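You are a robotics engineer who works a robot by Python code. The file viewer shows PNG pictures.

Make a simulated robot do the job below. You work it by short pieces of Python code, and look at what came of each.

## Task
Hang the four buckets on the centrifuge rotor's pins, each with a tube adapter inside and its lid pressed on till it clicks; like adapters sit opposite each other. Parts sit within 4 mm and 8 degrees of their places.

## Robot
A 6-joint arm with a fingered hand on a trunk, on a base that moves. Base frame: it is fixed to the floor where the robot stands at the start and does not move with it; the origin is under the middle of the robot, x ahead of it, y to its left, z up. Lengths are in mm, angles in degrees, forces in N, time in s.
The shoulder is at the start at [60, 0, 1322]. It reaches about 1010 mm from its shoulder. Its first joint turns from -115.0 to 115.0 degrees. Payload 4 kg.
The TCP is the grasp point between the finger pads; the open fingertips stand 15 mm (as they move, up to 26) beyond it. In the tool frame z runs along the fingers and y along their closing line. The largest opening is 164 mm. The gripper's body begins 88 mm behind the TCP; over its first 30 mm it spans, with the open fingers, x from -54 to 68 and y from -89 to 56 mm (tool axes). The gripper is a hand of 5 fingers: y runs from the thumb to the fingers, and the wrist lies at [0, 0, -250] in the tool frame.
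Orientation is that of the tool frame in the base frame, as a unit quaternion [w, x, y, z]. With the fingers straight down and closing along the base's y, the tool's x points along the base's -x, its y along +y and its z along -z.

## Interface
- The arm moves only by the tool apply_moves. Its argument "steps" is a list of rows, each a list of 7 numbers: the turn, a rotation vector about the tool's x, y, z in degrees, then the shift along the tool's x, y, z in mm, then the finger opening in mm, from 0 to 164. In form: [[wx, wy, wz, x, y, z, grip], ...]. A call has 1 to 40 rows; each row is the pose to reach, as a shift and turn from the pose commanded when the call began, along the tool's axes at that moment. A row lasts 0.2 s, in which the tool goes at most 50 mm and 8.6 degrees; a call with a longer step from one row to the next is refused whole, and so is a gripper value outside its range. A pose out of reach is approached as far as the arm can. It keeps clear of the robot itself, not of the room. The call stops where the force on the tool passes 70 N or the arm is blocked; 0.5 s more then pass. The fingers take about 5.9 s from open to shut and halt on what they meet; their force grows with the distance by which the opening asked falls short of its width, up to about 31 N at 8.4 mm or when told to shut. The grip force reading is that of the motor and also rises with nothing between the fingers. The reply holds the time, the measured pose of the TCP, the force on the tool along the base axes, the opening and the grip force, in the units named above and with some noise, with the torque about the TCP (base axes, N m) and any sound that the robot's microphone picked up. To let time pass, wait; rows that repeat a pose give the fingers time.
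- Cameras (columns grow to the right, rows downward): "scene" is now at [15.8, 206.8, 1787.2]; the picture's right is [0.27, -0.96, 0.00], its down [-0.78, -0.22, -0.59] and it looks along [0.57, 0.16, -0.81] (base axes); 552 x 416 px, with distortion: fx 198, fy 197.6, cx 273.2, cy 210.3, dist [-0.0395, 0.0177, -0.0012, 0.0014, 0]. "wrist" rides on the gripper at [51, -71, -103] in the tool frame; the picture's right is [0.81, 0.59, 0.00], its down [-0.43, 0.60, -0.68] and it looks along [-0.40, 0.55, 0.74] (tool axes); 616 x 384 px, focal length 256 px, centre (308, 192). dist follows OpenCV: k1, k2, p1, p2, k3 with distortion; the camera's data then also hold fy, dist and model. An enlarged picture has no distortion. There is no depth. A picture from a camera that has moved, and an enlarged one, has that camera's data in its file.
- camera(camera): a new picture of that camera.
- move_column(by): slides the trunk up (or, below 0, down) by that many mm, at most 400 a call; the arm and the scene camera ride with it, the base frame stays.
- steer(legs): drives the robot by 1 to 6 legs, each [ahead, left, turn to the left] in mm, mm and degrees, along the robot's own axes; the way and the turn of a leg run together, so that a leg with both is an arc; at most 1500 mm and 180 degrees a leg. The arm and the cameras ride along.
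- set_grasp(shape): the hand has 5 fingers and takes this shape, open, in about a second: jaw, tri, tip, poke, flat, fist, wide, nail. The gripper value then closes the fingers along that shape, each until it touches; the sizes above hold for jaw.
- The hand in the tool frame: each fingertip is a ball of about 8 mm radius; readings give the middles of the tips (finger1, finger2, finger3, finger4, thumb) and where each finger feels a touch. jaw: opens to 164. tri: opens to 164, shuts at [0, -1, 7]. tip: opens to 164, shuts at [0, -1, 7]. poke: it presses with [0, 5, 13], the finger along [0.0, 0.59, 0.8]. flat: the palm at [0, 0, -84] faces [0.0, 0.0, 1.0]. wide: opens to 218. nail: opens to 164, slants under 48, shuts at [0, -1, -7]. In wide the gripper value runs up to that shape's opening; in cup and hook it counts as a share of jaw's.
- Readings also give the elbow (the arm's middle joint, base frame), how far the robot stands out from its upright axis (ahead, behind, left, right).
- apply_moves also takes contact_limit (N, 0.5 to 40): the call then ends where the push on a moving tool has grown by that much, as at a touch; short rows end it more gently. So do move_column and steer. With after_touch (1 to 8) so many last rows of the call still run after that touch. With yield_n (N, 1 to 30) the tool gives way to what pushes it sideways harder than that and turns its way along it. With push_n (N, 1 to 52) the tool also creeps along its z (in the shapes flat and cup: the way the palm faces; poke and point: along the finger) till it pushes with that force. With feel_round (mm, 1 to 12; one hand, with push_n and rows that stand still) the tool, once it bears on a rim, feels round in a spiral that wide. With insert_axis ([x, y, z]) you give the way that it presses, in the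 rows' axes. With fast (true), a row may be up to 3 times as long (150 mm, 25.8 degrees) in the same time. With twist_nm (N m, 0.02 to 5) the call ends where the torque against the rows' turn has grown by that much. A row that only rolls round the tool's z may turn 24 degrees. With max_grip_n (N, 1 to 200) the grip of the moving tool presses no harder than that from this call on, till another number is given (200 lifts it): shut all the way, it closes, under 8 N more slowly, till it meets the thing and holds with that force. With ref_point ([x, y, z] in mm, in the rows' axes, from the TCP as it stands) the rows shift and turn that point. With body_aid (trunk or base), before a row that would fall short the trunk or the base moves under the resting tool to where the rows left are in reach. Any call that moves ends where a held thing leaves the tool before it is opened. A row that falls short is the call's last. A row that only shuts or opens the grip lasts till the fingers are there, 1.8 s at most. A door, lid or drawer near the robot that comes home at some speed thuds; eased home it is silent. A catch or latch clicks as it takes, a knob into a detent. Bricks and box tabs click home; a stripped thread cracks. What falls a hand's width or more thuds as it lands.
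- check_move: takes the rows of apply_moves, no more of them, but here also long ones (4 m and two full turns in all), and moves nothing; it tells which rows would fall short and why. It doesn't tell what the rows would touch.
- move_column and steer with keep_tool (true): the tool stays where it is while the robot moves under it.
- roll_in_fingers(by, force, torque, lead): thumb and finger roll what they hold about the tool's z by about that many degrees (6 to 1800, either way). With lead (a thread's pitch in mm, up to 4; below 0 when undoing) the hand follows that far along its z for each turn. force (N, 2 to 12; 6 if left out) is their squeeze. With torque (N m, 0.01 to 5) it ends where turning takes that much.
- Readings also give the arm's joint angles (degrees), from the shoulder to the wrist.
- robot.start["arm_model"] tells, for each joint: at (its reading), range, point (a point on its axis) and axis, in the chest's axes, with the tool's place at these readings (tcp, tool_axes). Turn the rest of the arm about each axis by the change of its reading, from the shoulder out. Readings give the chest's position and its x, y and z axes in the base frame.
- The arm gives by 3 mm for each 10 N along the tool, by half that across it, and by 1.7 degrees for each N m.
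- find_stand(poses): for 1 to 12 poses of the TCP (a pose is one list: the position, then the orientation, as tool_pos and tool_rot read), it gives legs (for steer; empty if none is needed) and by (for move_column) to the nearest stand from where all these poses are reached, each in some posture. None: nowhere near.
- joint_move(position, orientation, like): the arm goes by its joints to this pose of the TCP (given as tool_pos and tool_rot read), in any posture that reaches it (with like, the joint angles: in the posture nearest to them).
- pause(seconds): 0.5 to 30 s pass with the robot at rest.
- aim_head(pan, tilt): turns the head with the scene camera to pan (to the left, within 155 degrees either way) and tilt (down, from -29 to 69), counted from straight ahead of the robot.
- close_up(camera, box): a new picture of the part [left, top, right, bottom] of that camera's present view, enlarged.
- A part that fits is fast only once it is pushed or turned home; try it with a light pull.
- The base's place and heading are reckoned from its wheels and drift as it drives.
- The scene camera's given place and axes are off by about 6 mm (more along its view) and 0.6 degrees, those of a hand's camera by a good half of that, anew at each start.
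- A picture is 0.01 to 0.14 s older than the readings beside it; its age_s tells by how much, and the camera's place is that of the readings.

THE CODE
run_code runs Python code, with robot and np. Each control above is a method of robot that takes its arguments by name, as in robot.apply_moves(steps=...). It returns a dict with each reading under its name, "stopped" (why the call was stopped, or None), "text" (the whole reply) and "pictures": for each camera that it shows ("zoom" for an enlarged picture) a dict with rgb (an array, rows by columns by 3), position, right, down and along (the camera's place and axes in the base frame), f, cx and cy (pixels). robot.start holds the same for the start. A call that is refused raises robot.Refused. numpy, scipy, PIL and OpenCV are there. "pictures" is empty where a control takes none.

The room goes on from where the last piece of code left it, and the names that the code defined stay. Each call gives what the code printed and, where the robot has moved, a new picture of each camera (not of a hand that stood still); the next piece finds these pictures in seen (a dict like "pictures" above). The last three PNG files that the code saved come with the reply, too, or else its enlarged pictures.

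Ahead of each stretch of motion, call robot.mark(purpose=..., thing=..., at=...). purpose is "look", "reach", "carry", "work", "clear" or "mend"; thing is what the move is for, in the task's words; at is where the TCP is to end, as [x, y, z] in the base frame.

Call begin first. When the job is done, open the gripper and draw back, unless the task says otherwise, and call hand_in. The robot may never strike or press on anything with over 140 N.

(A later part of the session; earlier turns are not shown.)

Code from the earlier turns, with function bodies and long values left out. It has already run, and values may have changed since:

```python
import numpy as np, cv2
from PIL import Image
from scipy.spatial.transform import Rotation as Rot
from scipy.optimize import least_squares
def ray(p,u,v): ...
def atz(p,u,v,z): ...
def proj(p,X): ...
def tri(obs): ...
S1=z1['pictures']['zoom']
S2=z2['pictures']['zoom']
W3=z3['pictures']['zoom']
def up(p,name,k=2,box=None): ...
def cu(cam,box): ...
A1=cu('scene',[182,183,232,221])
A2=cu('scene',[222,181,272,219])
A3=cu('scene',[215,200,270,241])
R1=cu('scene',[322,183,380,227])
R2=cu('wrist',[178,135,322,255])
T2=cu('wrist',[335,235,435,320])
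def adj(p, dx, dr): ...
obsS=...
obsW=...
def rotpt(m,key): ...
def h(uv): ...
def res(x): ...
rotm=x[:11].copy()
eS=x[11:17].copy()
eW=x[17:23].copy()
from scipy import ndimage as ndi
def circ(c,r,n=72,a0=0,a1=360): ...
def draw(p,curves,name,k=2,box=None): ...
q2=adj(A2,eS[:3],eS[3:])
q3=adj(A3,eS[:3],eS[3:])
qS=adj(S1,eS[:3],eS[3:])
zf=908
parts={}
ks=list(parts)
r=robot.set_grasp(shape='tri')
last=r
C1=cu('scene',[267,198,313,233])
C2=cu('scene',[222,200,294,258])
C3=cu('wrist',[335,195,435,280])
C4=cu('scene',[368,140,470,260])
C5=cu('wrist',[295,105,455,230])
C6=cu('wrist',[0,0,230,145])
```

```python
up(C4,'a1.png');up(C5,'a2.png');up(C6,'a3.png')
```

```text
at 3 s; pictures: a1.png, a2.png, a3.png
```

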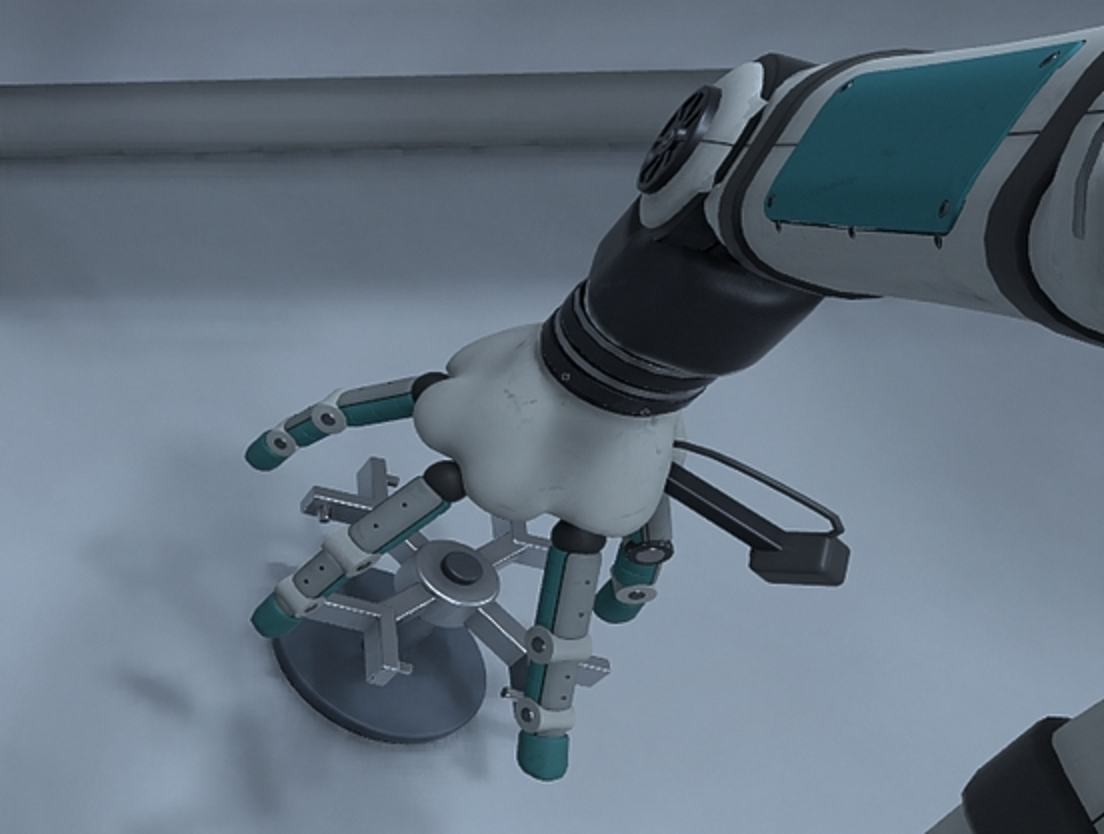

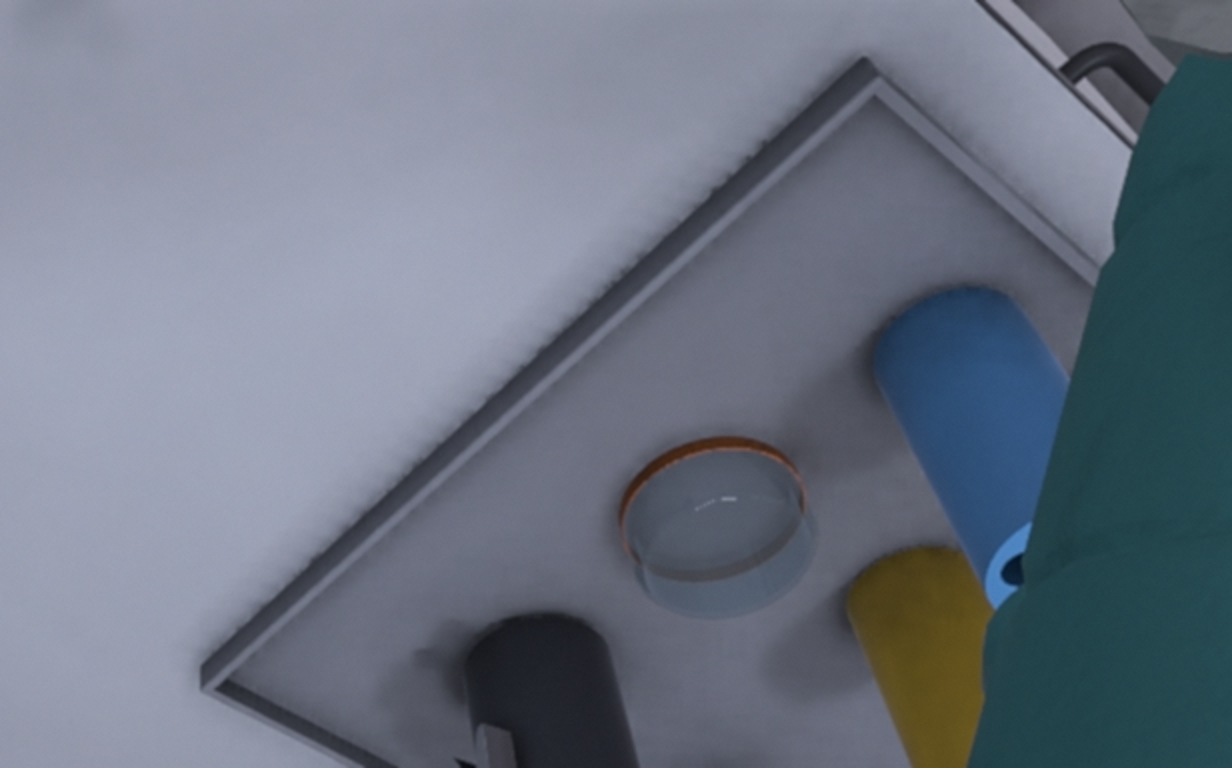

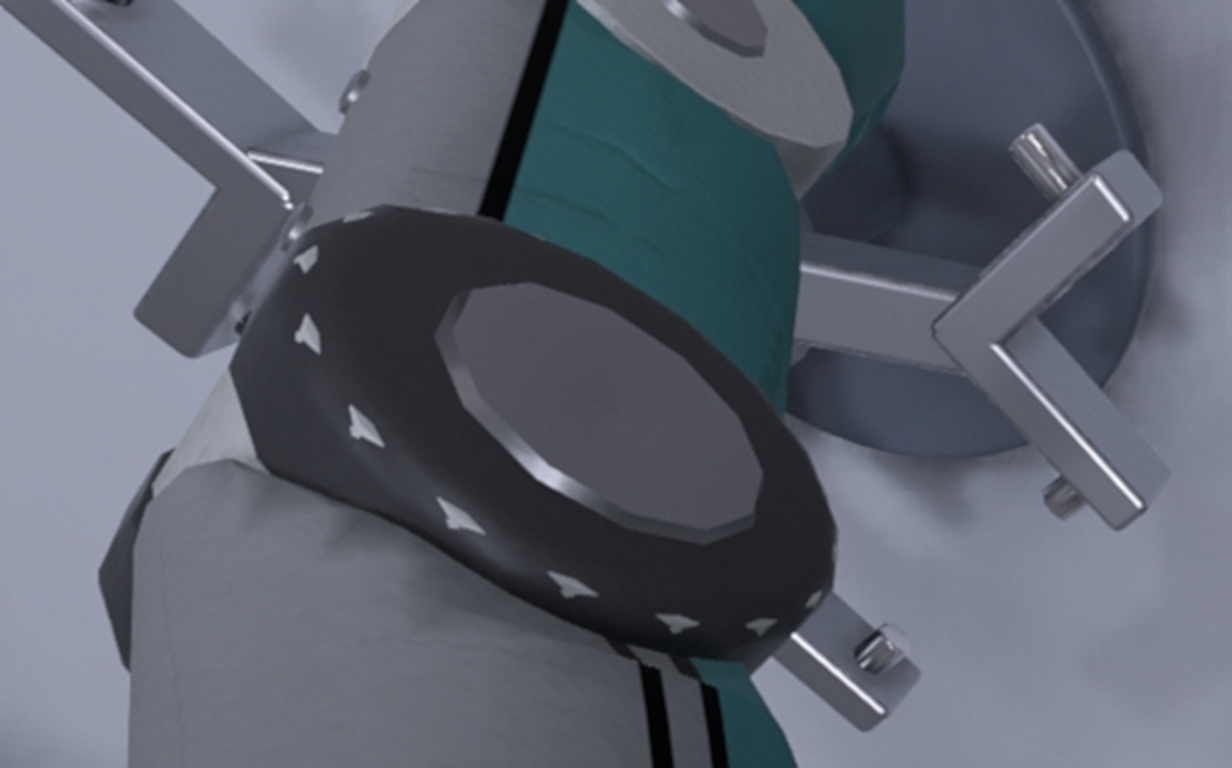

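```python
PAR={};PRI={};OBS=[]
def par(n,v,sig=None):
    PAR[n]=np.array(v,float).ravel()
    if sig is not None: PRI[n]=(PAR[n].copy(),np.array(sig,float)*np.ones(len(PAR[n])))
par('eS',np.zeros(6),[3.5,3.5,6,.35,.35,.35]);par('eW',np.zeros(6),[2,2,3,.25,.25,.25]);par('odo',np.zeros(3),[4,4,.4])
PAR['eS'][:]=eS;PAR['eW'][:]=eW
par('rot',rotm)
def tag(p,cam,shot,stand=1):
    p['cam']=cam;p['shot']=shot;p['stand']=stand
    if shot not in PAR: par(shot,np.zeros(6),[.4,.4,.4,.08,.08,.08])
    return p
for p in (S1,S2,A1,A2,A3,R1): tag(p,'eS','s0',0)
for p in (W3,R2,T2): tag(p,'eW','w0',0)
for p in (C1,C2,C4): tag(p,'eS','s1')
for p in (C3,C5,C6): tag(p,'eW','w1')
def cam(p,P=None):
    P=P or PAR
    e=P[p['cam']]+(P[p['shot']] if p.get('shot') in P else 0)
    q=adj(p,e[:3],e[3:])
    if p.get('stand',1)==0:
        o=P['odo'];Rz=Rot.from_euler('z',o[2],degrees=True).as_matrix()
        q['position']=Rz@q['position']+[o[0],o[1],0]
        for k in ('right','down','along'): q[k]=Rz@q[k]
    return q
def addpt(p,fn,uv,sig=1.0,grp=None): OBS.append(dict(t='p',p=p,fn=fn,uv=np.array(uv,float),sig=sig,grp=grp))
def addcirc(p,fn,uvs,sig=1.0,grp=None): OBS.append(dict(t='c',p=p,fn=fn,uv=np.array(uvs,float),sig=sig*np.sqrt(max(1,len(uvs)/12)),grp=grp))
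def backz(q,uv,z):
    d=q['along']+((uv[:,0]-q['cx'])/q['f'])[:,None]*q['right']+((uv[:,1]-q['cy'])/q['f'])[:,None]*q['down']
    return q['position']+d*((z-q['position'][2])/d[:,2])[:,None]
def cres(q,uv,c,r):
    X=backz(q,uv,c[2]);v=X-c;v/=np.linalg.norm(v,axis=1)[:,None]
    Y=c+r*v;t=np.cross([0,0,1],v);a=proj(q,Y);b=proj(q,Y+0.1*t)-a;b/=np.linalg.norm(b,axis=1)[:,None]
    return (uv-a)[:,0]*b[:,1]-(uv-a)[:,1]*b[:,0]
def ores(o,P,cache):
    k=id(o['p'])
    if k not in cache: cache[k]=cam(o['p'],P)
    q=cache[k]
    if o['t']=='p': return (proj(q,o['fn'](P))[0]-o['uv'])/o['sig']
    c,r=o['fn'](P);return cres(q,o['uv'],np.array(c),r)/o['sig']
def solve(names=None,obs=None,show=True):
    names=names or list(PAR);obs=obs or OBS
    idx=np.cumsum([0]+[len(PAR[n]) for n in names])
    def f(x):
        P=dict(PAR)
        for i,n in enumerate(names): P[n]=x[idx[i]:idx[i+1]]
        cache={}
        return np.concatenate([ores(o,P,cache) for o in obs]+[(P[n]-PRI[n][0])/PRI[n][1] if n in PRI else (P[n]-PAR[n])/200 for n in names])
    r=least_squares(f,np.concatenate([PAR[n] for n in names]),loss='soft_l1',f_scale=2,max_nfev=25)
    sd=np.sqrt(np.diag(np.linalg.inv(r.jac.T@r.jac)))
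    for i,n in enumerate(names):
        PAR[n]=r.x[idx[i]:idx[i+1]].copy()
        if show and not(n[0] in 'sw' and n[1:].isdigit()): print(n,PAR[n],'+-',sd[idx[i]:idx[i+1]])
    cache={}
    for i,o in enumerate(obs):
        e=ores(o,PAR,cache)
        if np.sqrt(np.mean(e**2))>2.2: print('big',i,o['p']['shot'],o['t'],o['grp'],e[:4])
def edges(p,C,w=5,sign=0,chan=None,q=None,minq=2.0,sm=0.8):
    # edge points across a projected curve; sign +1: brighter outward
    q=q or cam(p)
    g=p['rgb'].astype(float);g=g.mean(2) if chan is None else g@np.array(chan,float)
    g=ndi.gaussian_filter(g,sm)
    uv=proj(q,C);t=np.gradient(uv,axis=0);t/=np.linalg.norm(t,axis=1)[:,None];n=np.stack([t[:,1],-t[:,0]],1)
    if np.mean(np.sum(n*(uv-uv.mean(0)),1))<0: n=-n
    s=np.arange(-w,w+.01,.25);out=[]
    for a,b,tt in zip(uv,n,t):
        if not(w+2<a[0]<g.shape[1]-w-2 and w+2<a[1]<g.shape[0]-w-2): continue
        pr=np.mean([ndi.map_coordinates(g,[a[1]+s*b[1]+j*tt[1],a[0]+s*b[0]+j*tt[0]],order=3,prefilter=False) for j in (-1,0,1)],0)
        d=np.gradient(pr,s);d=np.abs(d) if sign==0 else d*sign
        i=np.argmax(d)
        if 0<i<len(s)-1 and d[i]>minq: out.append(a+b*s[i])
    return np.array(out)
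for P_,ob in ((R1,obsS),(R2,obsW),(C6,{(2,-1,'i'):(1095,174),(2,-1,'o'):(1130,218),(1,1,'o'):(1145,508),(1,1,'i'):(1117,531),(1,-1,'i'):(886,714),(1,-1,'o'):(865,732),(0,-1,'o'):(133,314),(0,-1,'i'):(190,359),(2,-1,'p'):(1026,139)})):
    for k,uv in ob.items(): addpt(P_,lambda P,k=k:rotpt(P['rot'],k),h(uv),grp='rot')
par('bk',[999,23.5,38,11.5,13,38])  # top z, inner radius, ear outer, ear half width, ear top depth, ear bottom depth
for n,a in (('B1',2),('B2',-17),('B3',118),('B4',-8)): par(n,[*parts[n][:2],a])
def ear(P,n,s,w,low=0):
    x,y,a=P[n];zt,ri,eo,ew,ed,eb=P['bk'];a=np.radians(a)
    return np.array([x+s*eo*np.cos(a)-w*ew*np.sin(a),y+s*eo*np.sin(a)+w*ew*np.cos(a),zt-(eb if low else ed)])
E=[(C1,'B3',1,-1,0,653,351),(C1,'B3',1,1,0,685,435),(C1,'B3',1,1,1,675,505),(C1,'B3',-1,-1,0,989,281),(C1,'B3',-1,1,0,1025,362),(C1,'B3',-1,1,1,1008,433),
(C1,'B2',-1,1,0,133,388),(C1,'B2',-1,-1,0,219,438),(C1,'B2',1,1,0,330,155),(C1,'B2',1,-1,0,413,203),
(C3,'B3',-1,1,0,343,346),(C3,'B3',-1,-1,0,291,398),(C3,'B3',-1,1,1,327,250),(C3,'B3',1,1,0,624,432),
(C3,'B2',1,-1,0,580,629),(C3,'B2',1,1,0,586,673),(C3,'B2',1,-1,1,558,539),(C3,'B2',-1,-1,0,887,586),(C3,'B2',-1,1,0,888,631),(C3,'B2',-1,-1,1,856,491),
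(C2,'B1',-1,1,0,471,256),(C2,'B1',-1,-1,0,532,268),(C2,'B1',1,1,0,543,90),(C2,'B1',1,-1,0,601,102),
(C2,'B4',-1,1,0,346,680),(C2,'B4',-1,-1,0,408,705),(C2,'B4',1,1,0,458,486),(C2,'B4',1,-1,0,518,510),
(A1,'B1',-1,1,0,636,333),(A1,'B1',-1,-1,0,717,350),(A1,'B1',1,1,0,771,112),(A1,'B1',1,-1,0,850,129),(A1,'B4',1,1,0,569,631),(A1,'B4',1,-1,0,646,661),
(A2,'B2',-1,1,0,174,308),(A2,'B2',-1,-1,0,240,346),(A2,'B2',1,1,0,372,121),(A2,'B2',1,-1,0,438,159),
(A2,'B3',1,-1,0,623,275),(A2,'B3',1,1,0,640,341),(A2,'B3',-1,-1,0,918,221),(A2,'B3',-1,1,0,938,285)]
for p,n,s,w,l,u,v in E: addpt(p,lambda P,a=(n,s,w,l):ear(P,*a),h((u,v)),grp=n)
solve(show=False)
mouth=lambda P,n:([P[n][0],P[n][1],P['bk'][0]],P['bk'][1])
for p,ns in ((C1,'23'),(C3,'23'),(C2,'124'),(A1,'1'),(A2,'23'),(T2,'3')):
    for n in ns:
        n='B'+n;e=edges(p,circ(*mouth(PAR,n),48),w=3.5,sign=1,minq=1.5)
        addcirc(p,lambda P,n=n:mouth(P,n),e,0.7,grp=n)
solve()
def bcurves(n): return [circ(*mouth(PAR,n),36),np.array([ear(PAR,n,s,w,l) for s in(1,-1) for w in (1,-1) for l in (0,1)]),circ([*PAR[n][:2],908],26,36)]
for p,f in ((C1,'a1.png'),(C3,'a2.png')): draw(cam(p),sum([bcurves('B%d'%i) for i in (1,2,3,4)],[]),f)
```

```text
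eS [ 1.01 -0.67  0.09 -0.44  0.    0.09] +- [3.07 2.51 4.4  0.13 0.16 0.19]
eW [ 0.37 -0.04  0.28  0.42 -0.42 -0.39] +- [1.93 1.88 2.68 0.11 0.17 0.18]
odo [ 0.83 -2.97 -0.06] +- [1.26 1.86 0.09]
rot [ 702.06   -5.81   -2.09 1007.44   78.48   28.72   40.2     9.13   88.62 1016.61 1026.69] +- [2.79 2.56 0.24 3.33 0.54 0.24 0.29 0.18 0.58 3.28 3.27]
bk [996.18  23.96  36.96  10.77  12.62  39.04] +- [3.46 0.17 0.26 0.13 0.17 0.42]
B1 [600.06 684.55  -0.94] +- [3.24 4.37 0.42]
B2 [640.69 584.76 -19.51] +- [3.11 3.83 0.35]
B3 [656.3  467.2  119.43] +- [2.91 3.24 0.32]
B4 [440.4  666.47  -8.74] +- [2.98 4.09 0.48]
at 3 s; pictures: a1.png, a2.png
```

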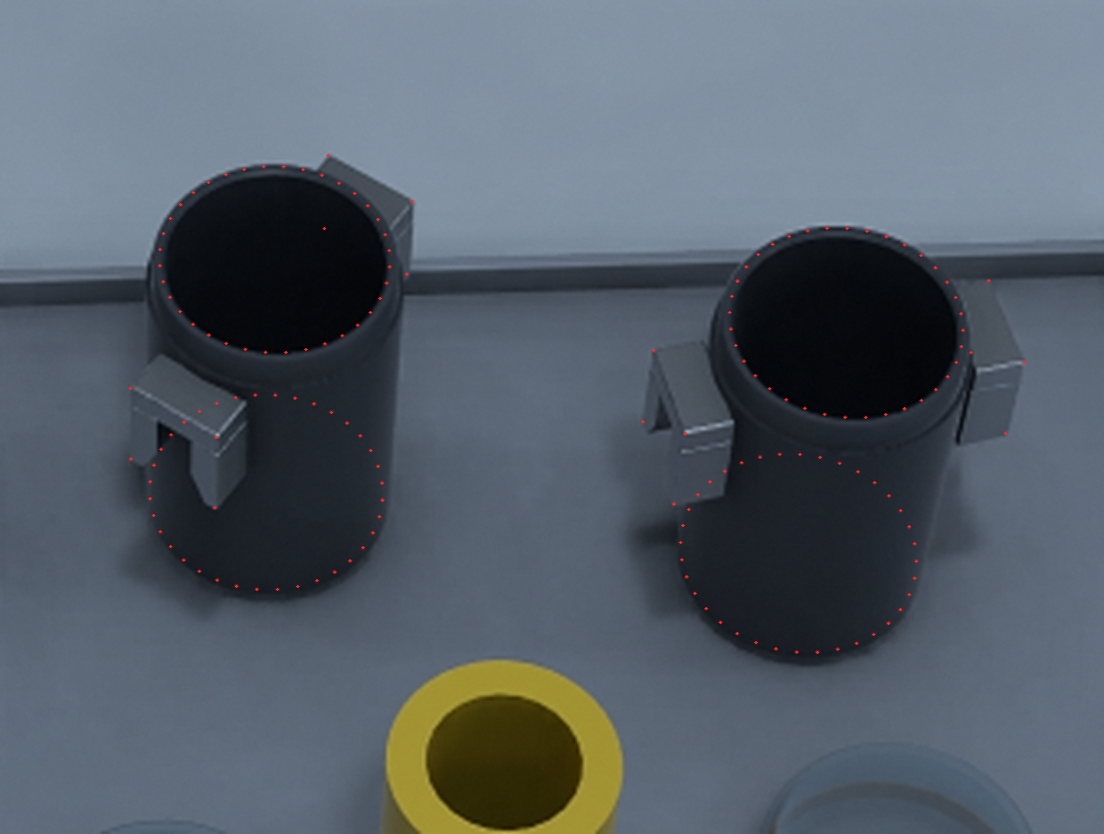

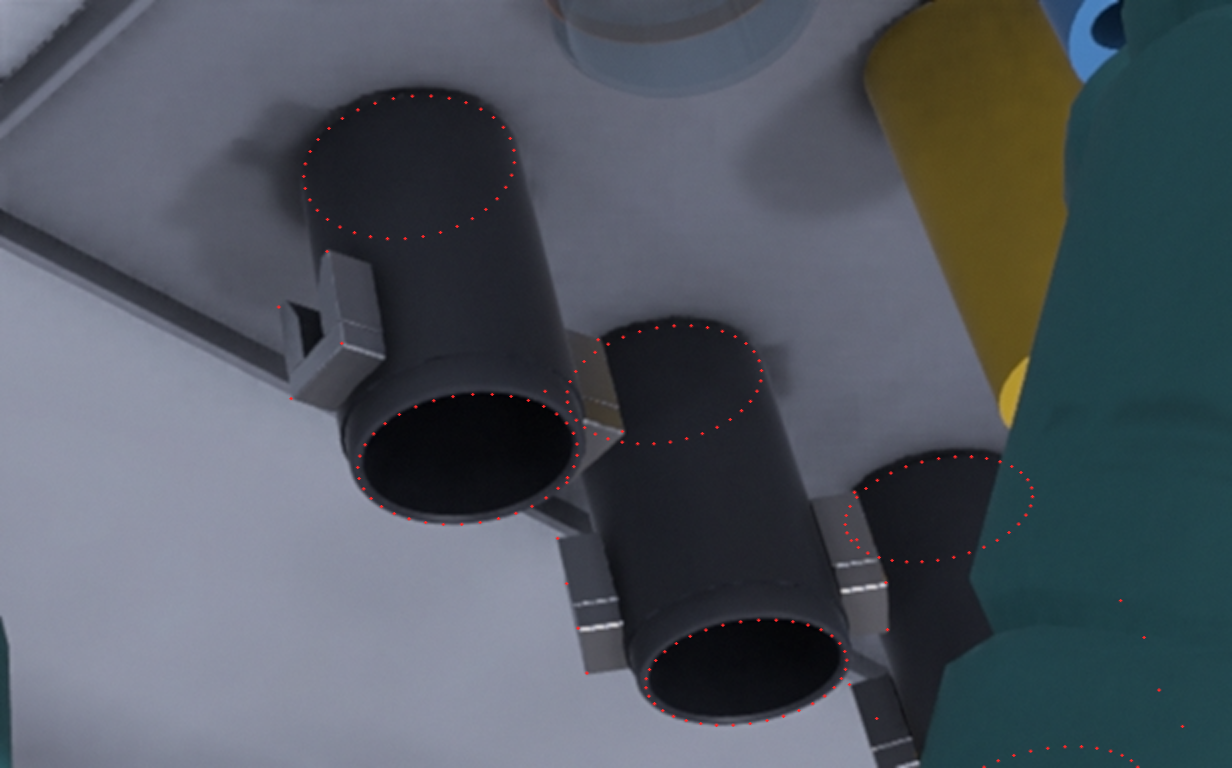

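```python
def logp(p):
    q=dict(p);q['rgb']=40*np.log(np.minimum(p['rgb'].astype(float),70)+6);return q
OBS[:]=[o for o in OBS if o['t']=='p']
PAR['bk'][1]=23.2;PAR['bk'][0]-=1;PAR['bk'][4:]-=1
for p,ns in ((C1,'23'),(C3,'23'),(C2,'124'),(A1,'1'),(A2,'23'),(T2,'3')):
    for n in ns:
        n='B'+n;e=edges(logp(p),circ(*mouth(PAR,n),48),w=3.5,sign=1,minq=1.5)
        addcirc(p,lambda P,n=n:mouth(P,n),e,0.7,grp=n)
solve(show=False)
C7=tag(cu('scene',[262,218,322,263]),'eS','s1')
par('ad',[1002,22.5])
for n,p,uv in (('Y1',C2,(180,521)),('U1',C2,(254,332)),('Y2',C2,(983,428)),('G',C2,(813,622))): par(n,atz(cam(p),*h(uv),1002)[:2])
par('U2',atz(cam(A3),*h((832,398)),1002)[:2])
atop=lambda P,n:([P[n][0],P[n][1],P['ad'][0]],P['ad'][1])
for it in range(2):
    OBS[:]=[o for o in OBS if o['grp'] not in ('Y1','Y2','U1','U2','G')]
    for p,ns in ((C2,['Y1','U1','Y2','G']),(A1,['Y1','U1']),(A3,['Y2','G','U2']),(C7,['Y2','G','U2'])):
        for n in ns:
            ch={'Y':[.6,.4,0],'U':[0,.2,.8],'G':[-.3,1,-.2]}[n[0]]
            e=edges(p,circ(*atop(PAR,n),48),w=5-2*it,sign=-1,chan=ch,minq=1.5)
            addcirc(p,lambda P,n=n:atop(P,n),e,0.7,grp=n)
    solve(show=it==1)
draw(cam(C7),[circ(*atop(PAR,n),36) for n in ('Y2','G','U2')]+[circ([*PAR[n],906],PAR['ad'][1],36) for n in ('Y2','G','U2')],'a1.png')
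draw(cam(C3),sum([bcurves('B%d'%i) for i in (1,2,3,4)],[]),'a2.png')
def Ryaw(psi): return Rot.from_euler('z',psi,degrees=True)*Rot.from_quat([0,1,0,0])
def clear(c,psi,others):
    pts=np.array([[s*r*np.cos(np.radians(18)),-r*np.sin(np.radians(18)),0] for s in (1,-1) for r in (100,113)])
    W=Ryaw(psi).apply(pts)[:,:2]+c[:2]
    return sorted([(round(float(np.min(np.linalg.norm(W-PAR[o][:2],axis=1)))-(27 if o[0]=='B' else 22.5)-10),o) for o in others])[:3]
allp=['B1','B2','B3','B4','Y1','Y2','U1','U2','G']
for n in allp[:4]:
    for psi in (PAR[n][2],PAR[n][2]-180): print(n,round(psi),clear(PAR[n],psi,[o for o in allp if o!=n]))
```

```text
eS [ 1.16  2.02 -0.63 -0.07 -0.03  0.22] +- [3.07 2.52 4.39 0.12 0.16 0.19]
eW [-0.05  0.71  0.47  0.26 -0.62 -0.36] +- [1.92 1.92 2.68 0.11 0.18 0.19]
odo [ 0.55 -3.03 -0.07] +- [1.23 1.81 0.08]
rot [ 704.62   -5.9    -2.26 1007.75   78.8    28.82   40.36    9.16   88.95 1016.91 1026.99] +- [2.79 2.59 0.24 3.34 0.54 0.24 0.29 0.18 0.58 3.29 3.28]
bk [996.01  22.96  37.09  10.77  10.85  37.4 ] +- [3.45 0.16 0.26 0.12 0.16 0.41]
B1 [604.02 686.16  -0.95] +- [3.28 4.33 0.41]
B2 [644.4  585.91 -19.47] +- [3.12 3.81 0.34]
B3 [659.37 468.28 119.4 ] +- [2.91 3.24 0.33]
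B4 [443.17 668.07  -8.8 ] +- [3.04 4.05 0.47]
ad [1004.99   22.69] +- [3.4  0.16]
Y1 [436.49 747.35] +- [3.29 4.51]
U1 [507.95 750.78] +- [3.33 4.58]
Y2 [534.8  512.77] +- [2.7  3.26]
G [454.89 547.78] +- [2.71 3.36]
U2 [489.03 416.69] +- [2.43 2.76]
B1 -1 [(18, 'B4'), (50, 'B2'), (61, 'U1')]
B1 -181 [(-3, 'U1'), (33, 'Y1'), (40, 'B4')]
B2 -19 [(44, 'Y2'), (49, 'B3'), (54, 'G')]
B2 -199 [(18, 'B1'), (74, 'U1'), (75, 'B4')]
B3 119 [(-27, 'B2'), (75, 'B1'), (85, 'Y2')]
B3 -61 [(20, 'Y2'), (40, 'B2'), (89, 'G')]
B4 -9 [(54, 'B1'), (68, 'B2'), (72, 'Y2')]
B4 -189 [(12, 'B1'), (42, 'U1'), (57, 'Y1')]
at 3 s; pictures: a1.png, a2.png
```

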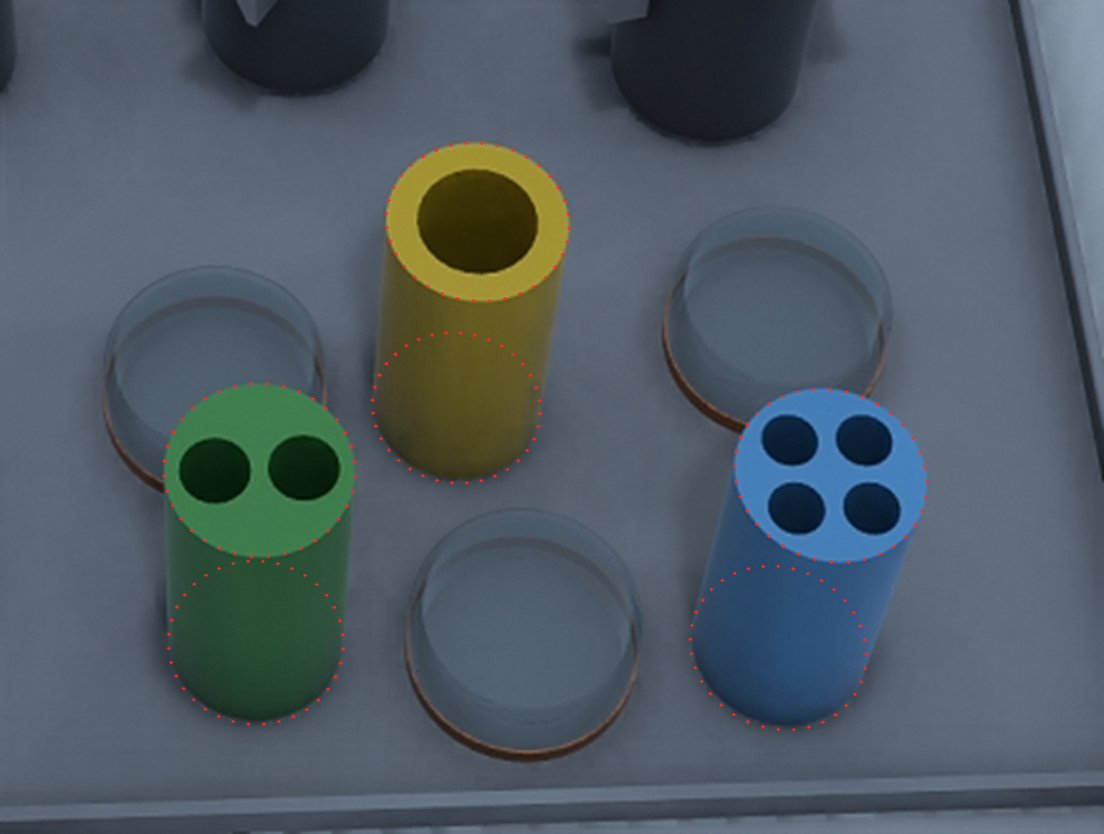

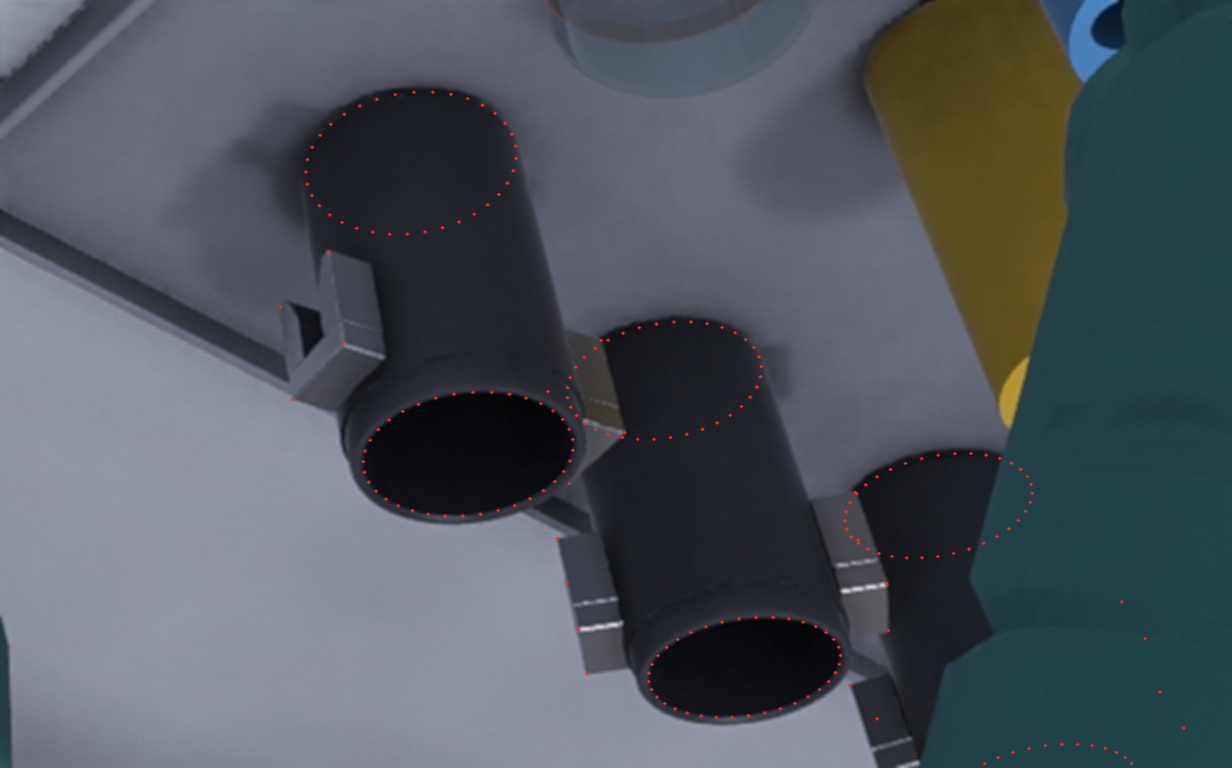

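```python
def Rq(q): return Rot.from_quat([q[1],q[2],q[3],q[0]])
def pose(r=None):
    r=r or last;return np.array(r['tool_pos'],float),Rq(r['tool_rot'])
def yaw_of(R,near):
    xx=R.apply([1,0,0]);a=np.degrees(np.arctan2(xx[1],xx[0]))-180
    return near+(a-near+180)%360-180
CMD=list(pose());GR=164.0
LOG=[]
def show(r):
    p,R=pose(r);z=R.apply([0,0,1])
    print('t',r['clock'],'pos',p,'yaw %.2f'%yaw_of(R,-100),'lean',np.degrees(z[:2]),'F',r['wrist_force'],'M',r['moment'],'open',r['opening'],'gf',r['grip_force'],'stop',r['stopped'])
    skip=('clock','tool_pos','tool_rot','wrist_force','moment','opening','grip_force','shape','elbow','robot x','stands','chest','head')
    for l in r['text'].split('\n'):
        if not l.startswith(skip): print('   ',l)
def rows_for(poses):
    p0,R0=CMD
    return [[*map(float,np.degrees((R0.inv()*R).as_rotvec())),*map(float,R0.inv().apply(np.array(p)-p0)),float(g)] for p,R,g in poses]
def send(poses,resync=False,**kw):
    global last,GR
    r=robot.apply_moves(steps=rows_for(poses),**kw);last=r;LOG.append(r)
    if r['stopped'] or resync: CMD[:]=pose(r)
    else: CMD[:]=[np.array(poses[-1][0],float),poses[-1][1]]
    GR=poses[-1][2];show(r);return r
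def plan(wps,R=None,grip=None,v=45,acc=14,rad=40,rot=(0,1),gr=(0,1),nmin=1):
    p0,R0=CMD;R=R0 if R is None else R;grip=GR if grip is None else grip
    W=[p0]+[np.array(w,float) for w in wps];pts=[W[0]]
    for i in range(1,len(W)-1):
        a,b,c=W[i-1:i+2];la,lc=np.linalg.norm(a-b),np.linalg.norm(c-b)
        rr=rad[i-1] if isinstance(rad,(list,tuple)) else rad
        A=b+(a-b)/la*min(rr,la/2 if i>1 else la);Cc=b+(c-b)/lc*min(rr,lc/2 if i<len(W)-2 else lc)
        pts+=[(1-t)**2*A+2*t*(1-t)*b+t*t*Cc for t in np.linspace(0,1,12)]
    pts=np.array(pts+[W[-1]]);s=np.r_[0,np.cumsum(np.linalg.norm(np.diff(pts,axis=0),axis=1))+1e-9*np.arange(1,len(pts))];L=s[-1]
    rv=(R0.inv()*R).as_rotvec()
    for n in range(nmin,41):
        i=np.arange(n);sp=np.minimum(np.minimum((i+.7)*acc,(n-i-.4)*acc),v)
        if sp.sum()<L: continue
        u=np.cumsum(sp)/sp.sum();fr=np.clip((u-rot[0])/(rot[1]-rot[0]),0,1);tt=(i+1)/n;fg=np.clip((tt-gr[0])/(gr[1]-gr[0]),0,1)
        if np.degrees(np.linalg.norm(rv))*np.diff(np.r_[0,fr]).max()<8.4: break
    else: raise Exception('too long')
    return [(np.array([np.interp(uu*L,s,pts[:,k]) for k in range(3)]),R0*Rot.from_rotvec(rv*f),GR+(grip-GR)*g) for uu,f,g in zip(u,fr,fg)]
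def chk(ps): print(robot.check_move(steps=rows_for(ps))['text'])
def slot(k,P=None):
    m=(P or PAR)['rot'];a=np.radians(m[2]+90*k);return np.array([m[0]+m[4]*np.cos(a),m[1]+m[4]*np.sin(a),m[3]])
b=PAR['B1']
chk([([b[0],b[1],984],Ryaw(-1),80),([b[0],b[1],1120],Ryaw(-1),80),([*slot(1)[:2],1120],Ryaw(-2),80),([*slot(0)[:2],1140],Ryaw(-92),80),([*slot(0)[:2],1010],Ryaw(-92),80),([597,773,922],Ryaw(-92),80)])
ps=plan([[b[0]-8,b[1]-80,1085],[b[0],b[1],1040]],Ryaw(b[2]),78,rad=80,gr=(0,.9));print(len(ps));chk(ps)
robot.mark(purpose='reach',thing='bucket',at=[b[0],b[1],984])
send(ps)
```

```text
every row is in reach
fingertips at the last pose, as now bent (base frame): [[564.0, 882.0, 930.0], [670.0, 823.0, 917.0], [667.0, 717.0, 917.0], [557.0, 666.0, 930.0], [506.0, 776.0, 917.0]]
16
every row is in reach
fingertips at the last pose, as now bent (base frame): [[494.0, 653.0, 1048.0], [551.0, 760.0, 1035.0], [657.0, 758.0, 1035.0], [710.0, 649.0, 1048.0], [601.0, 596.0, 1035.0]]
t 7.6 pos [ 602.3  687.4 1041.3] yaw -1.15 lean [0. 0.] F [0.3, 0.3, 0.5] M [-0.03, 0.0, -0.03] open 78.3 gf 0.1 stop None
    fingertips: [[113.2, -36.8, -11.2], [28.4, 38.1, 6.2], [-27.6, 38.1, 6.3], [-113.0, -37.4, -10.8], [0.1, -47.4, 6.1]]
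    joint angles: [-42.2, 52.0, 0.0, 75.3, 0.0, 52.5, -46.8]
    joints allow a turn about the tool's z of: [220.0, -120.0]
    trunk travel left (down, up): [-850.0, 140.0]
at 8 s; pictures: scene, wrist
```

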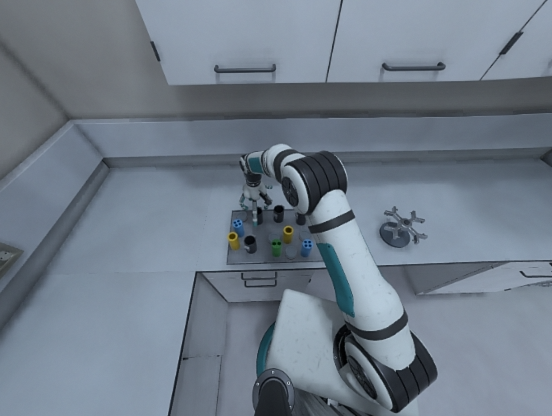

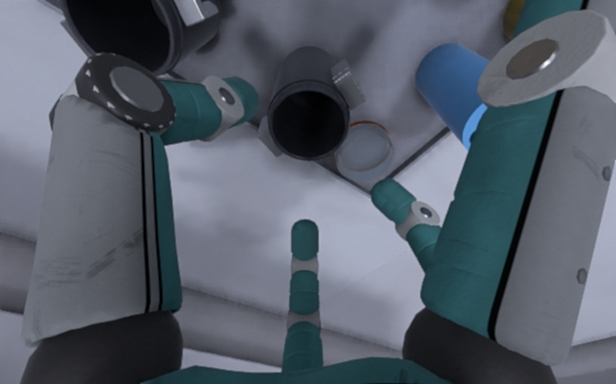

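```python
D1=tag(cu('wrist',[215,40,425,185]),'eW','w2');D2=tag(cu('scene',[372,202,434,250]),'eS','s2');D3=tag(cu('scene',[225,175,295,232]),'eS','s2')
draw(cam(D1),bcurves('B1'),'a1.png')
def rcurves(): return [np.array([rotpt(PAR['rot'],(k,s,t)) for k in range(4) for s in (1,-1) for t in 'pio'])]
draw(cam(D2),rcurves(),'a2.png');up(D3,'a3.png')
p,R=pose();print(R.inv().apply(D1['position']-p),R.inv().apply(np.stack([D1['right'],D1['down'],D1['along']]))*100)
p,R=pose(robot.start);print(R.inv().apply(R2['position']-p),R.inv().apply(np.stack([R2['right'],R2['down'],R2['along']]))*100)
print(last['text'],C1['position'],D2['position'],C1['along']*100,D2['along']*100)
```

```text
[  50.01  -70.01 -102.9 ] [[ 80.93  58.75  -0.09]
 [-43.34  59.61 -67.59]
 [-39.65  54.73  73.69]]
[  51.61  -69.   -103.5 ] [[ 80.9   58.78   0.08]
 [-43.19  59.55 -67.74]
 [-39.87  54.76  73.56]]
clock: 7.6
tool_pos: [602.3, 687.4, 1041.3]
tool_rot: [0.0, 0.01, 1.0, 0.0]
wrist_force: [0.3, 0.3, 0.5]
moment: [-0.03, 0.0, -0.03]
opening: 78.3
grip_force: 0.1
shape: tri
fingertips: [[113.2, -36.8, -11.2], [28.4, 38.1, 6.2], [-27.6, 38.1, 6.3], [-113.0, -37.4, -10.8], [0.1, -47.4, 6.1]]
joint angles: [-42.2, 52.0, 0.0, 75.3, 0.0, 52.5, -46.8]
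elbow: [343.8, 454.8, 1509.3]
joints allow a turn about the tool's z of: [220.0, -120.0]
trunk travel left (down, up): [-850.0, 140.0]
robot x, y, heading: [62.2, 251.7, -0.1]
stands out: [667.0, 334.0, 510.0, 319.0]
chest position: [61.7, 255.2, 1321.2]
chest axes: [[1.0, -0.0012, -0.0015], [0.0012, 1.0, -0.0026], [0.0015, 0.0026, 1.0]]
head pan, tilt: [15.5, 53.8] [  77.   457.5 1787.2] [  77.9  461.2 1786.7] [ 56.8   15.65 -80.81] [ 56.75  15.48 -80.87]
at 8 s; pictures: a1.png, a2.png, a3.png
```

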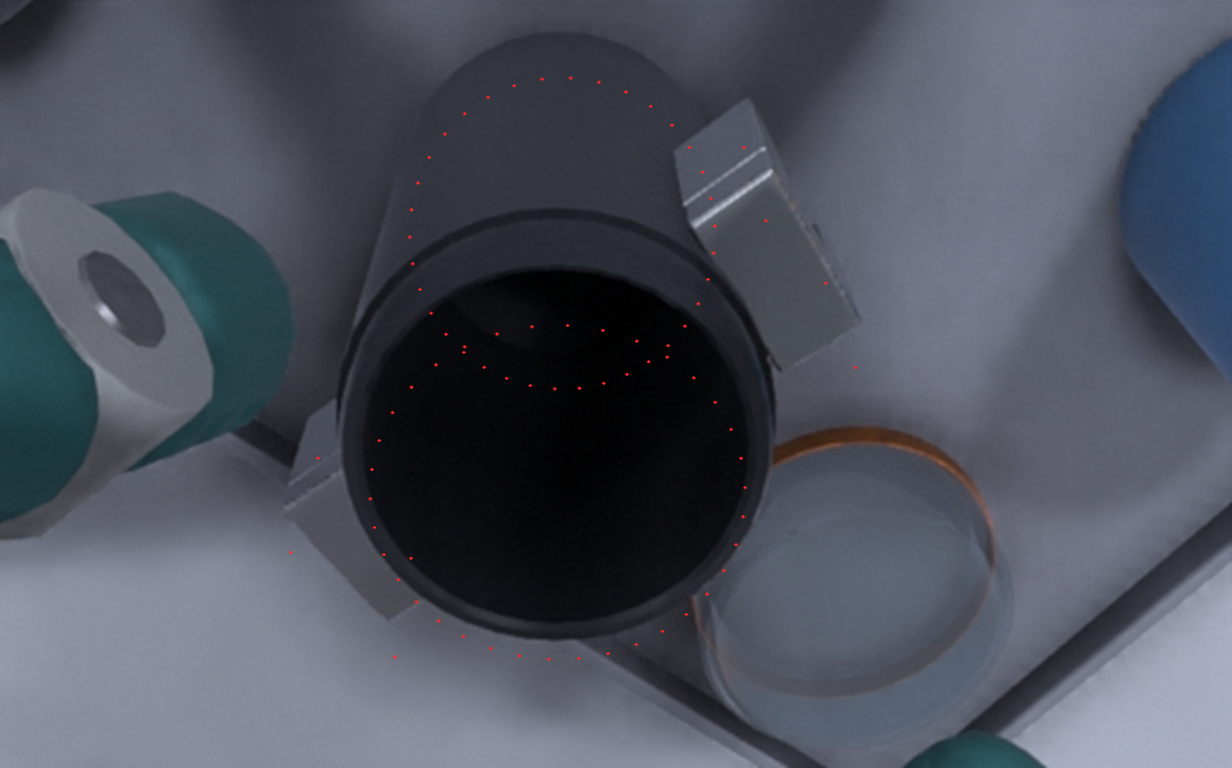

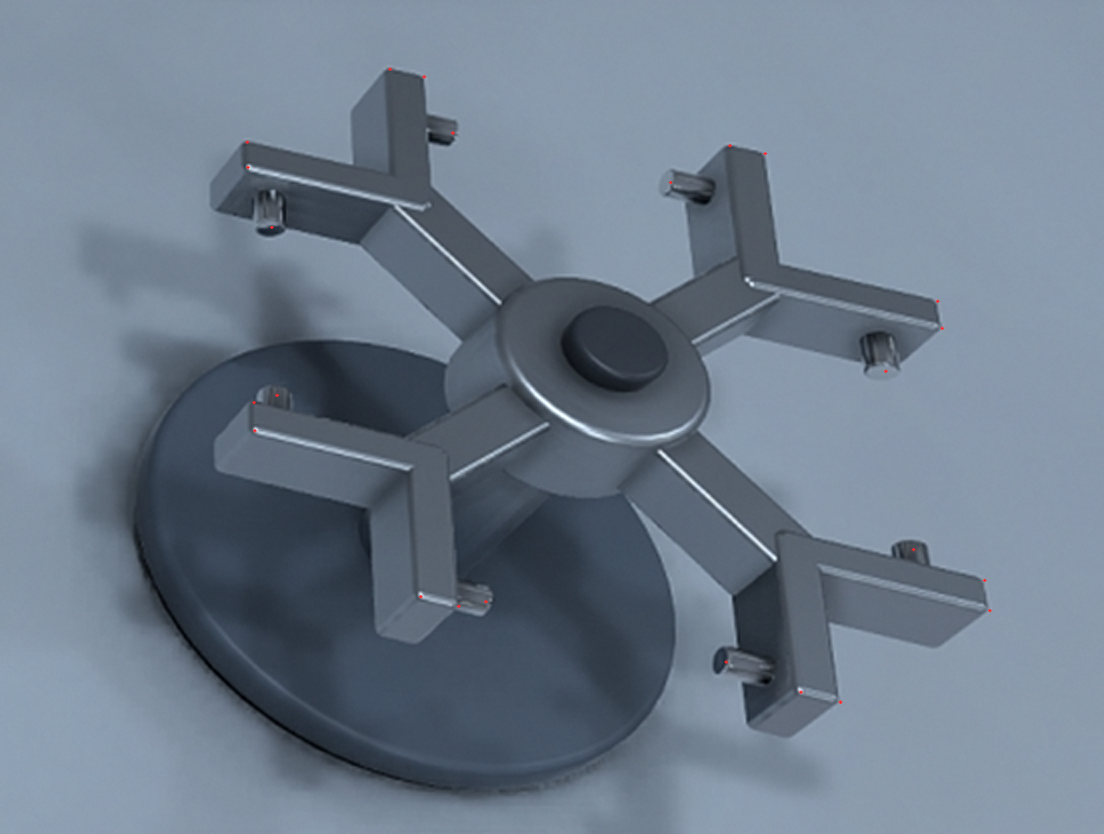

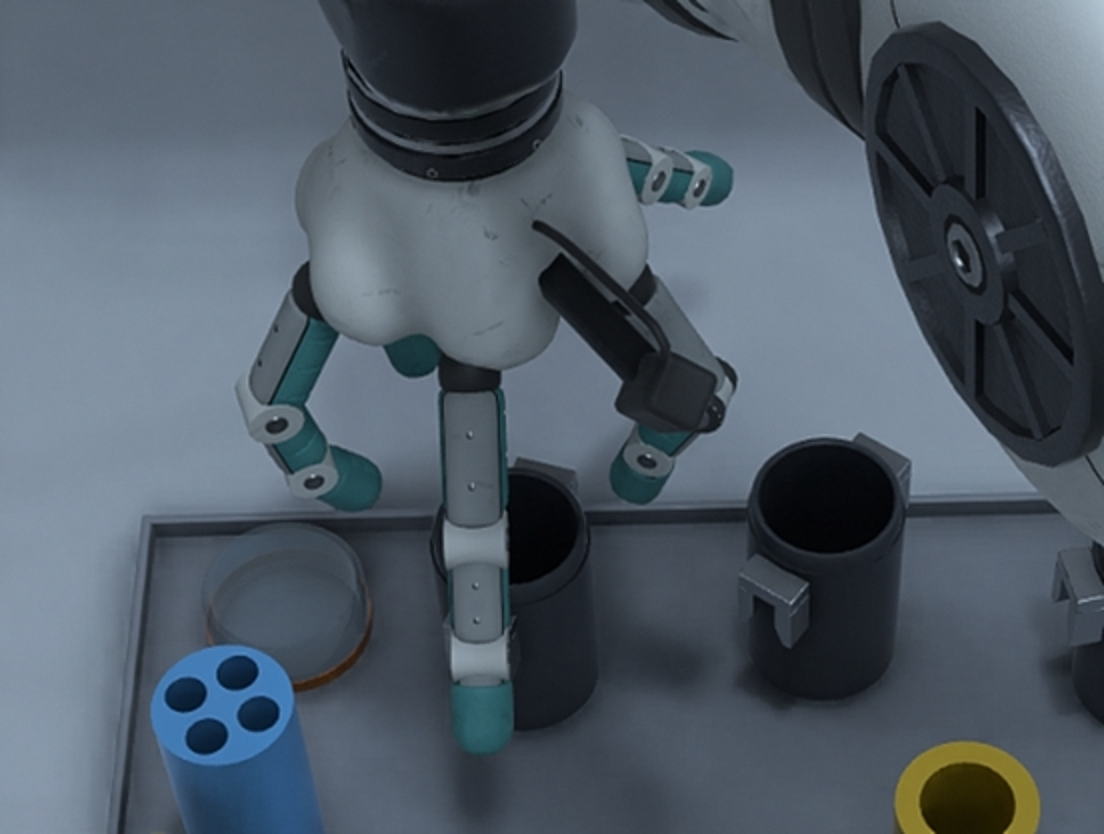

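```python
for p,n,s,w,l,u,v in [(D1,'B1',-1,-1,0,773,168),(D1,'B1',-1,1,0,861,321),(D1,'B1',-1,-1,1,750,98),(D1,'B1',1,-1,0,284,508),(D1,'B1',1,1,0,390,619),
  (D3,'B2',-1,1,0,739,583),(D3,'B2',-1,-1,0,790,610),(D3,'B2',1,1,0,861,433),(D3,'B2',1,-1,0,911,460),(D3,'B1',1,1,0,518,459),(D3,'B1',1,-1,0,576,471),(D3,'B3',1,-1,0,1058,553),(D3,'B3',1,1,0,1076,601)]:
    addpt(p,lambda P,a=(n,s,w,l):ear(P,*a),h((u,v)),grp=n)
for k,uv in {(0,1,'p'):(452,132),(0,-1,'p'):(668,182),(0,1,'i'):(423,76),(0,1,'o'):(388,68),(0,-1,'i'):(728,145),(0,-1,'o'):(764,153),(1,-1,'p'):(271,227),(1,-1,'i'):(247,167),(1,-1,'o'):(246,141),(1,1,'i'):(252,402),(1,1,'o'):(253,430),(2,-1,'o'):(419,596),(2,-1,'i'):(457,604),(2,1,'p'):(723,661),(2,1,'i'):(799,691),(2,1,'o'):(838,700),(3,-1,'i'):(982,579),(3,-1,'o'):(988,609),(3,1,'p'):(883,369),(3,1,'i'):(940,327),(3,1,'o'):(935,300)}.items():
    addpt(D2,lambda P,k=k:rotpt(P['rot'],k),h(uv),grp='rot')
solve(show=False)
def addmouth(p,n,w=3.5,a0=0,a1=360,sig=.7):
    e=edges(logp(p),circ(*mouth(PAR,n),48,a0,a1),w=w,sign=1,minq=1.5);addcirc(p,lambda P,n=n:mouth(P,n),e,sig,grp=n)
addmouth(D1,'B1',5);addmouth(D3,'B2')
solve();print({k:v for k,v in PAR.items() if k[0] in 'sw'})
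draw(cam(D1),bcurves('B1')+[circ([*PAR['B1'][:2],PAR['bk'][0]-10],27,36)],'a1.png')
```

```text
big 127 s2 p B2 [-0.07 -3.27]
eS [ 5.43  3.36  3.03 -0.14 -0.14  0.02] +- [2.38 2.3  2.75 0.1  0.09 0.08]
eW [ 0.81  1.69  0.65  0.33 -0.46 -0.55] +- [1.91 2.03 2.71 0.09 0.09 0.1 ]
odo [ 1.84 -1.27 -0.06] +- [0.78 0.91 0.07]
rot [ 702.43   -3.72   -2.   1010.5    78.04   28.52   39.99    9.08   88.12 1019.61 1029.58] +- [2.19 2.27 0.09 2.52 0.18 0.14 0.12 0.15 0.15 2.51 2.56]
bk [998.25  22.77  36.73  10.61  10.84  37.14] +- [2.49 0.05 0.09 0.08 0.13 0.31]
B1 [599.67 681.98  -1.2 ] +- [2.14 2.26 0.2 ]
B2 [640.21 582.79 -19.23] +- [2.14 2.25 0.25]
B3 [655.63 466.27 119.62] +- [2.14 2.23 0.23]
B4 [440.4  663.41  -8.56] +- [2.13 2.26 0.42]
ad [1007.15   22.49] +- [2.55 0.05]
Y1 [433.38 741.97] +- [2.17 2.29]
U1 [504.18 745.65] +- [2.18 2.3 ]
Y2 [531.97 509.83] +- [2.15 2.23]
G [452.6  544.21] +- [2.14 2.24]
U2 [487.08 414.36] +- [2.14 2.22]
big 127 s2 p B2 [-0.17 -3.81]
{'s0': array([-0.  , -0.03, -0.13, -0.02, -0.04,  0.03]), 'w0': array([-0.06, -0.15,  0.23,  0.09, -0.04, -0.01]), 's1': array([-0.01,  0.07,  0.11,  0.01,  0.02, -0.05]), 'w1': array([ 0.09, -0.08, -0.13, -0.03,  0.01,  0.01]), 'w2': array([ 0.  ,  0.3 , -0.08, -0.03, -0.01, -0.05]), 's2': array([ 0.07, -0.  ,  0.04,  0.  ,  0.01,  0.02])}
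at 8 s; pictures: a1.png
```

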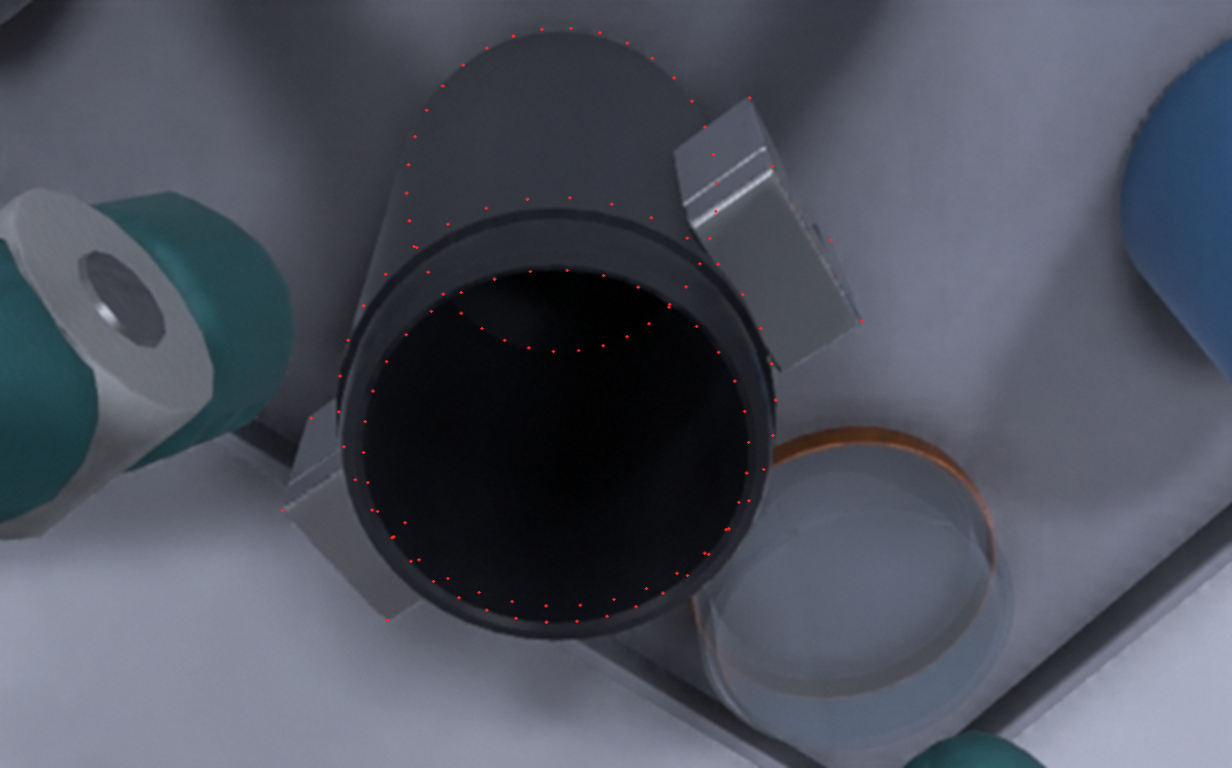

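```python
p,R=pose()
def fing(pic,uv,ang,off):
    o,d=ray(cam(pic),*uv);o=R.inv().apply(o-p);d=R.inv().apply(d)
    e=np.array([np.cos(np.radians(ang)),np.sin(np.radians(ang)),0]);n=np.array([-e[1],e[0],0]);s=np.sign(o@n)
    X=o+d*(s*off-o@n)/(d@n);return round(X@e,1),round(X[2],1)
print('finger2 scene',[fing(D3,h(uv),54,off) for uv,off in (((312,290),0),((276,424),9.5),((313,482),9),((355,483),0))])
Wf=tag(dict(seen['wrist']),'eW','w2')
print('thumb wrist',[fing(Wf,uv,-90,off) for uv,off in (((124,78),10),((226,96),9.5))],fing(D1,h((122,298)),-90,9.5))
print('finger2 wrist',[fing(Wf,uv,54,off) for uv,off in (((426,213),9),((386,193),0))])
print('finger1 wrist',[fing(Wf,uv,-18,off) for uv,off in (((532,58),9.5),)])
def ballc(q,c,r=8):
    d=c-q['position'];d/=np.linalg.norm(d);a=np.cross(d,[0,0,1]);a/=np.linalg.norm(a);b=np.cross(d,a);t=np.linspace(0,6.283,24)
    return c+r*(np.cos(t)[:,None]*a+np.sin(t)[:,None]*b)
tips=R.apply(last['fingertips'])+p
draw(cam(Wf),[ballc(cam(Wf),t) for t in tips],'a1.png');draw(cam(D3),[ballc(cam(D3),t) for t in tips],'a2.png')
m=PAR['rot']
draw(cam(D2),[circ([m[0],m[1],1022.5],25,48),circ([m[0],m[1],1029.6],11,24),circ([m[0],m[1],905],75,60)],'a3.png')
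```

```text
finger2 scene [(np.float64(46.6), np.float64(-93.5)), (np.float64(65.9), np.float64(-48.9)), (np.float64(58.4), np.float64(-15.4)), (np.float64(44.5), np.float64(2.8))]
thumb wrist [(np.float64(75.5), np.float64(-52.4)), (np.float64(58.0), np.float64(-24.7))] (np.float64(57.8), np.float64(-24.4))
finger2 wrist [(np.float64(58.2), np.float64(-15.4)), (np.float64(45.6), np.float64(4.3))]
finger1 wrist [(np.float64(81.0), np.float64(-52.9))]
at 8 s; pictures: a1.png, a2.png, a3.png
```

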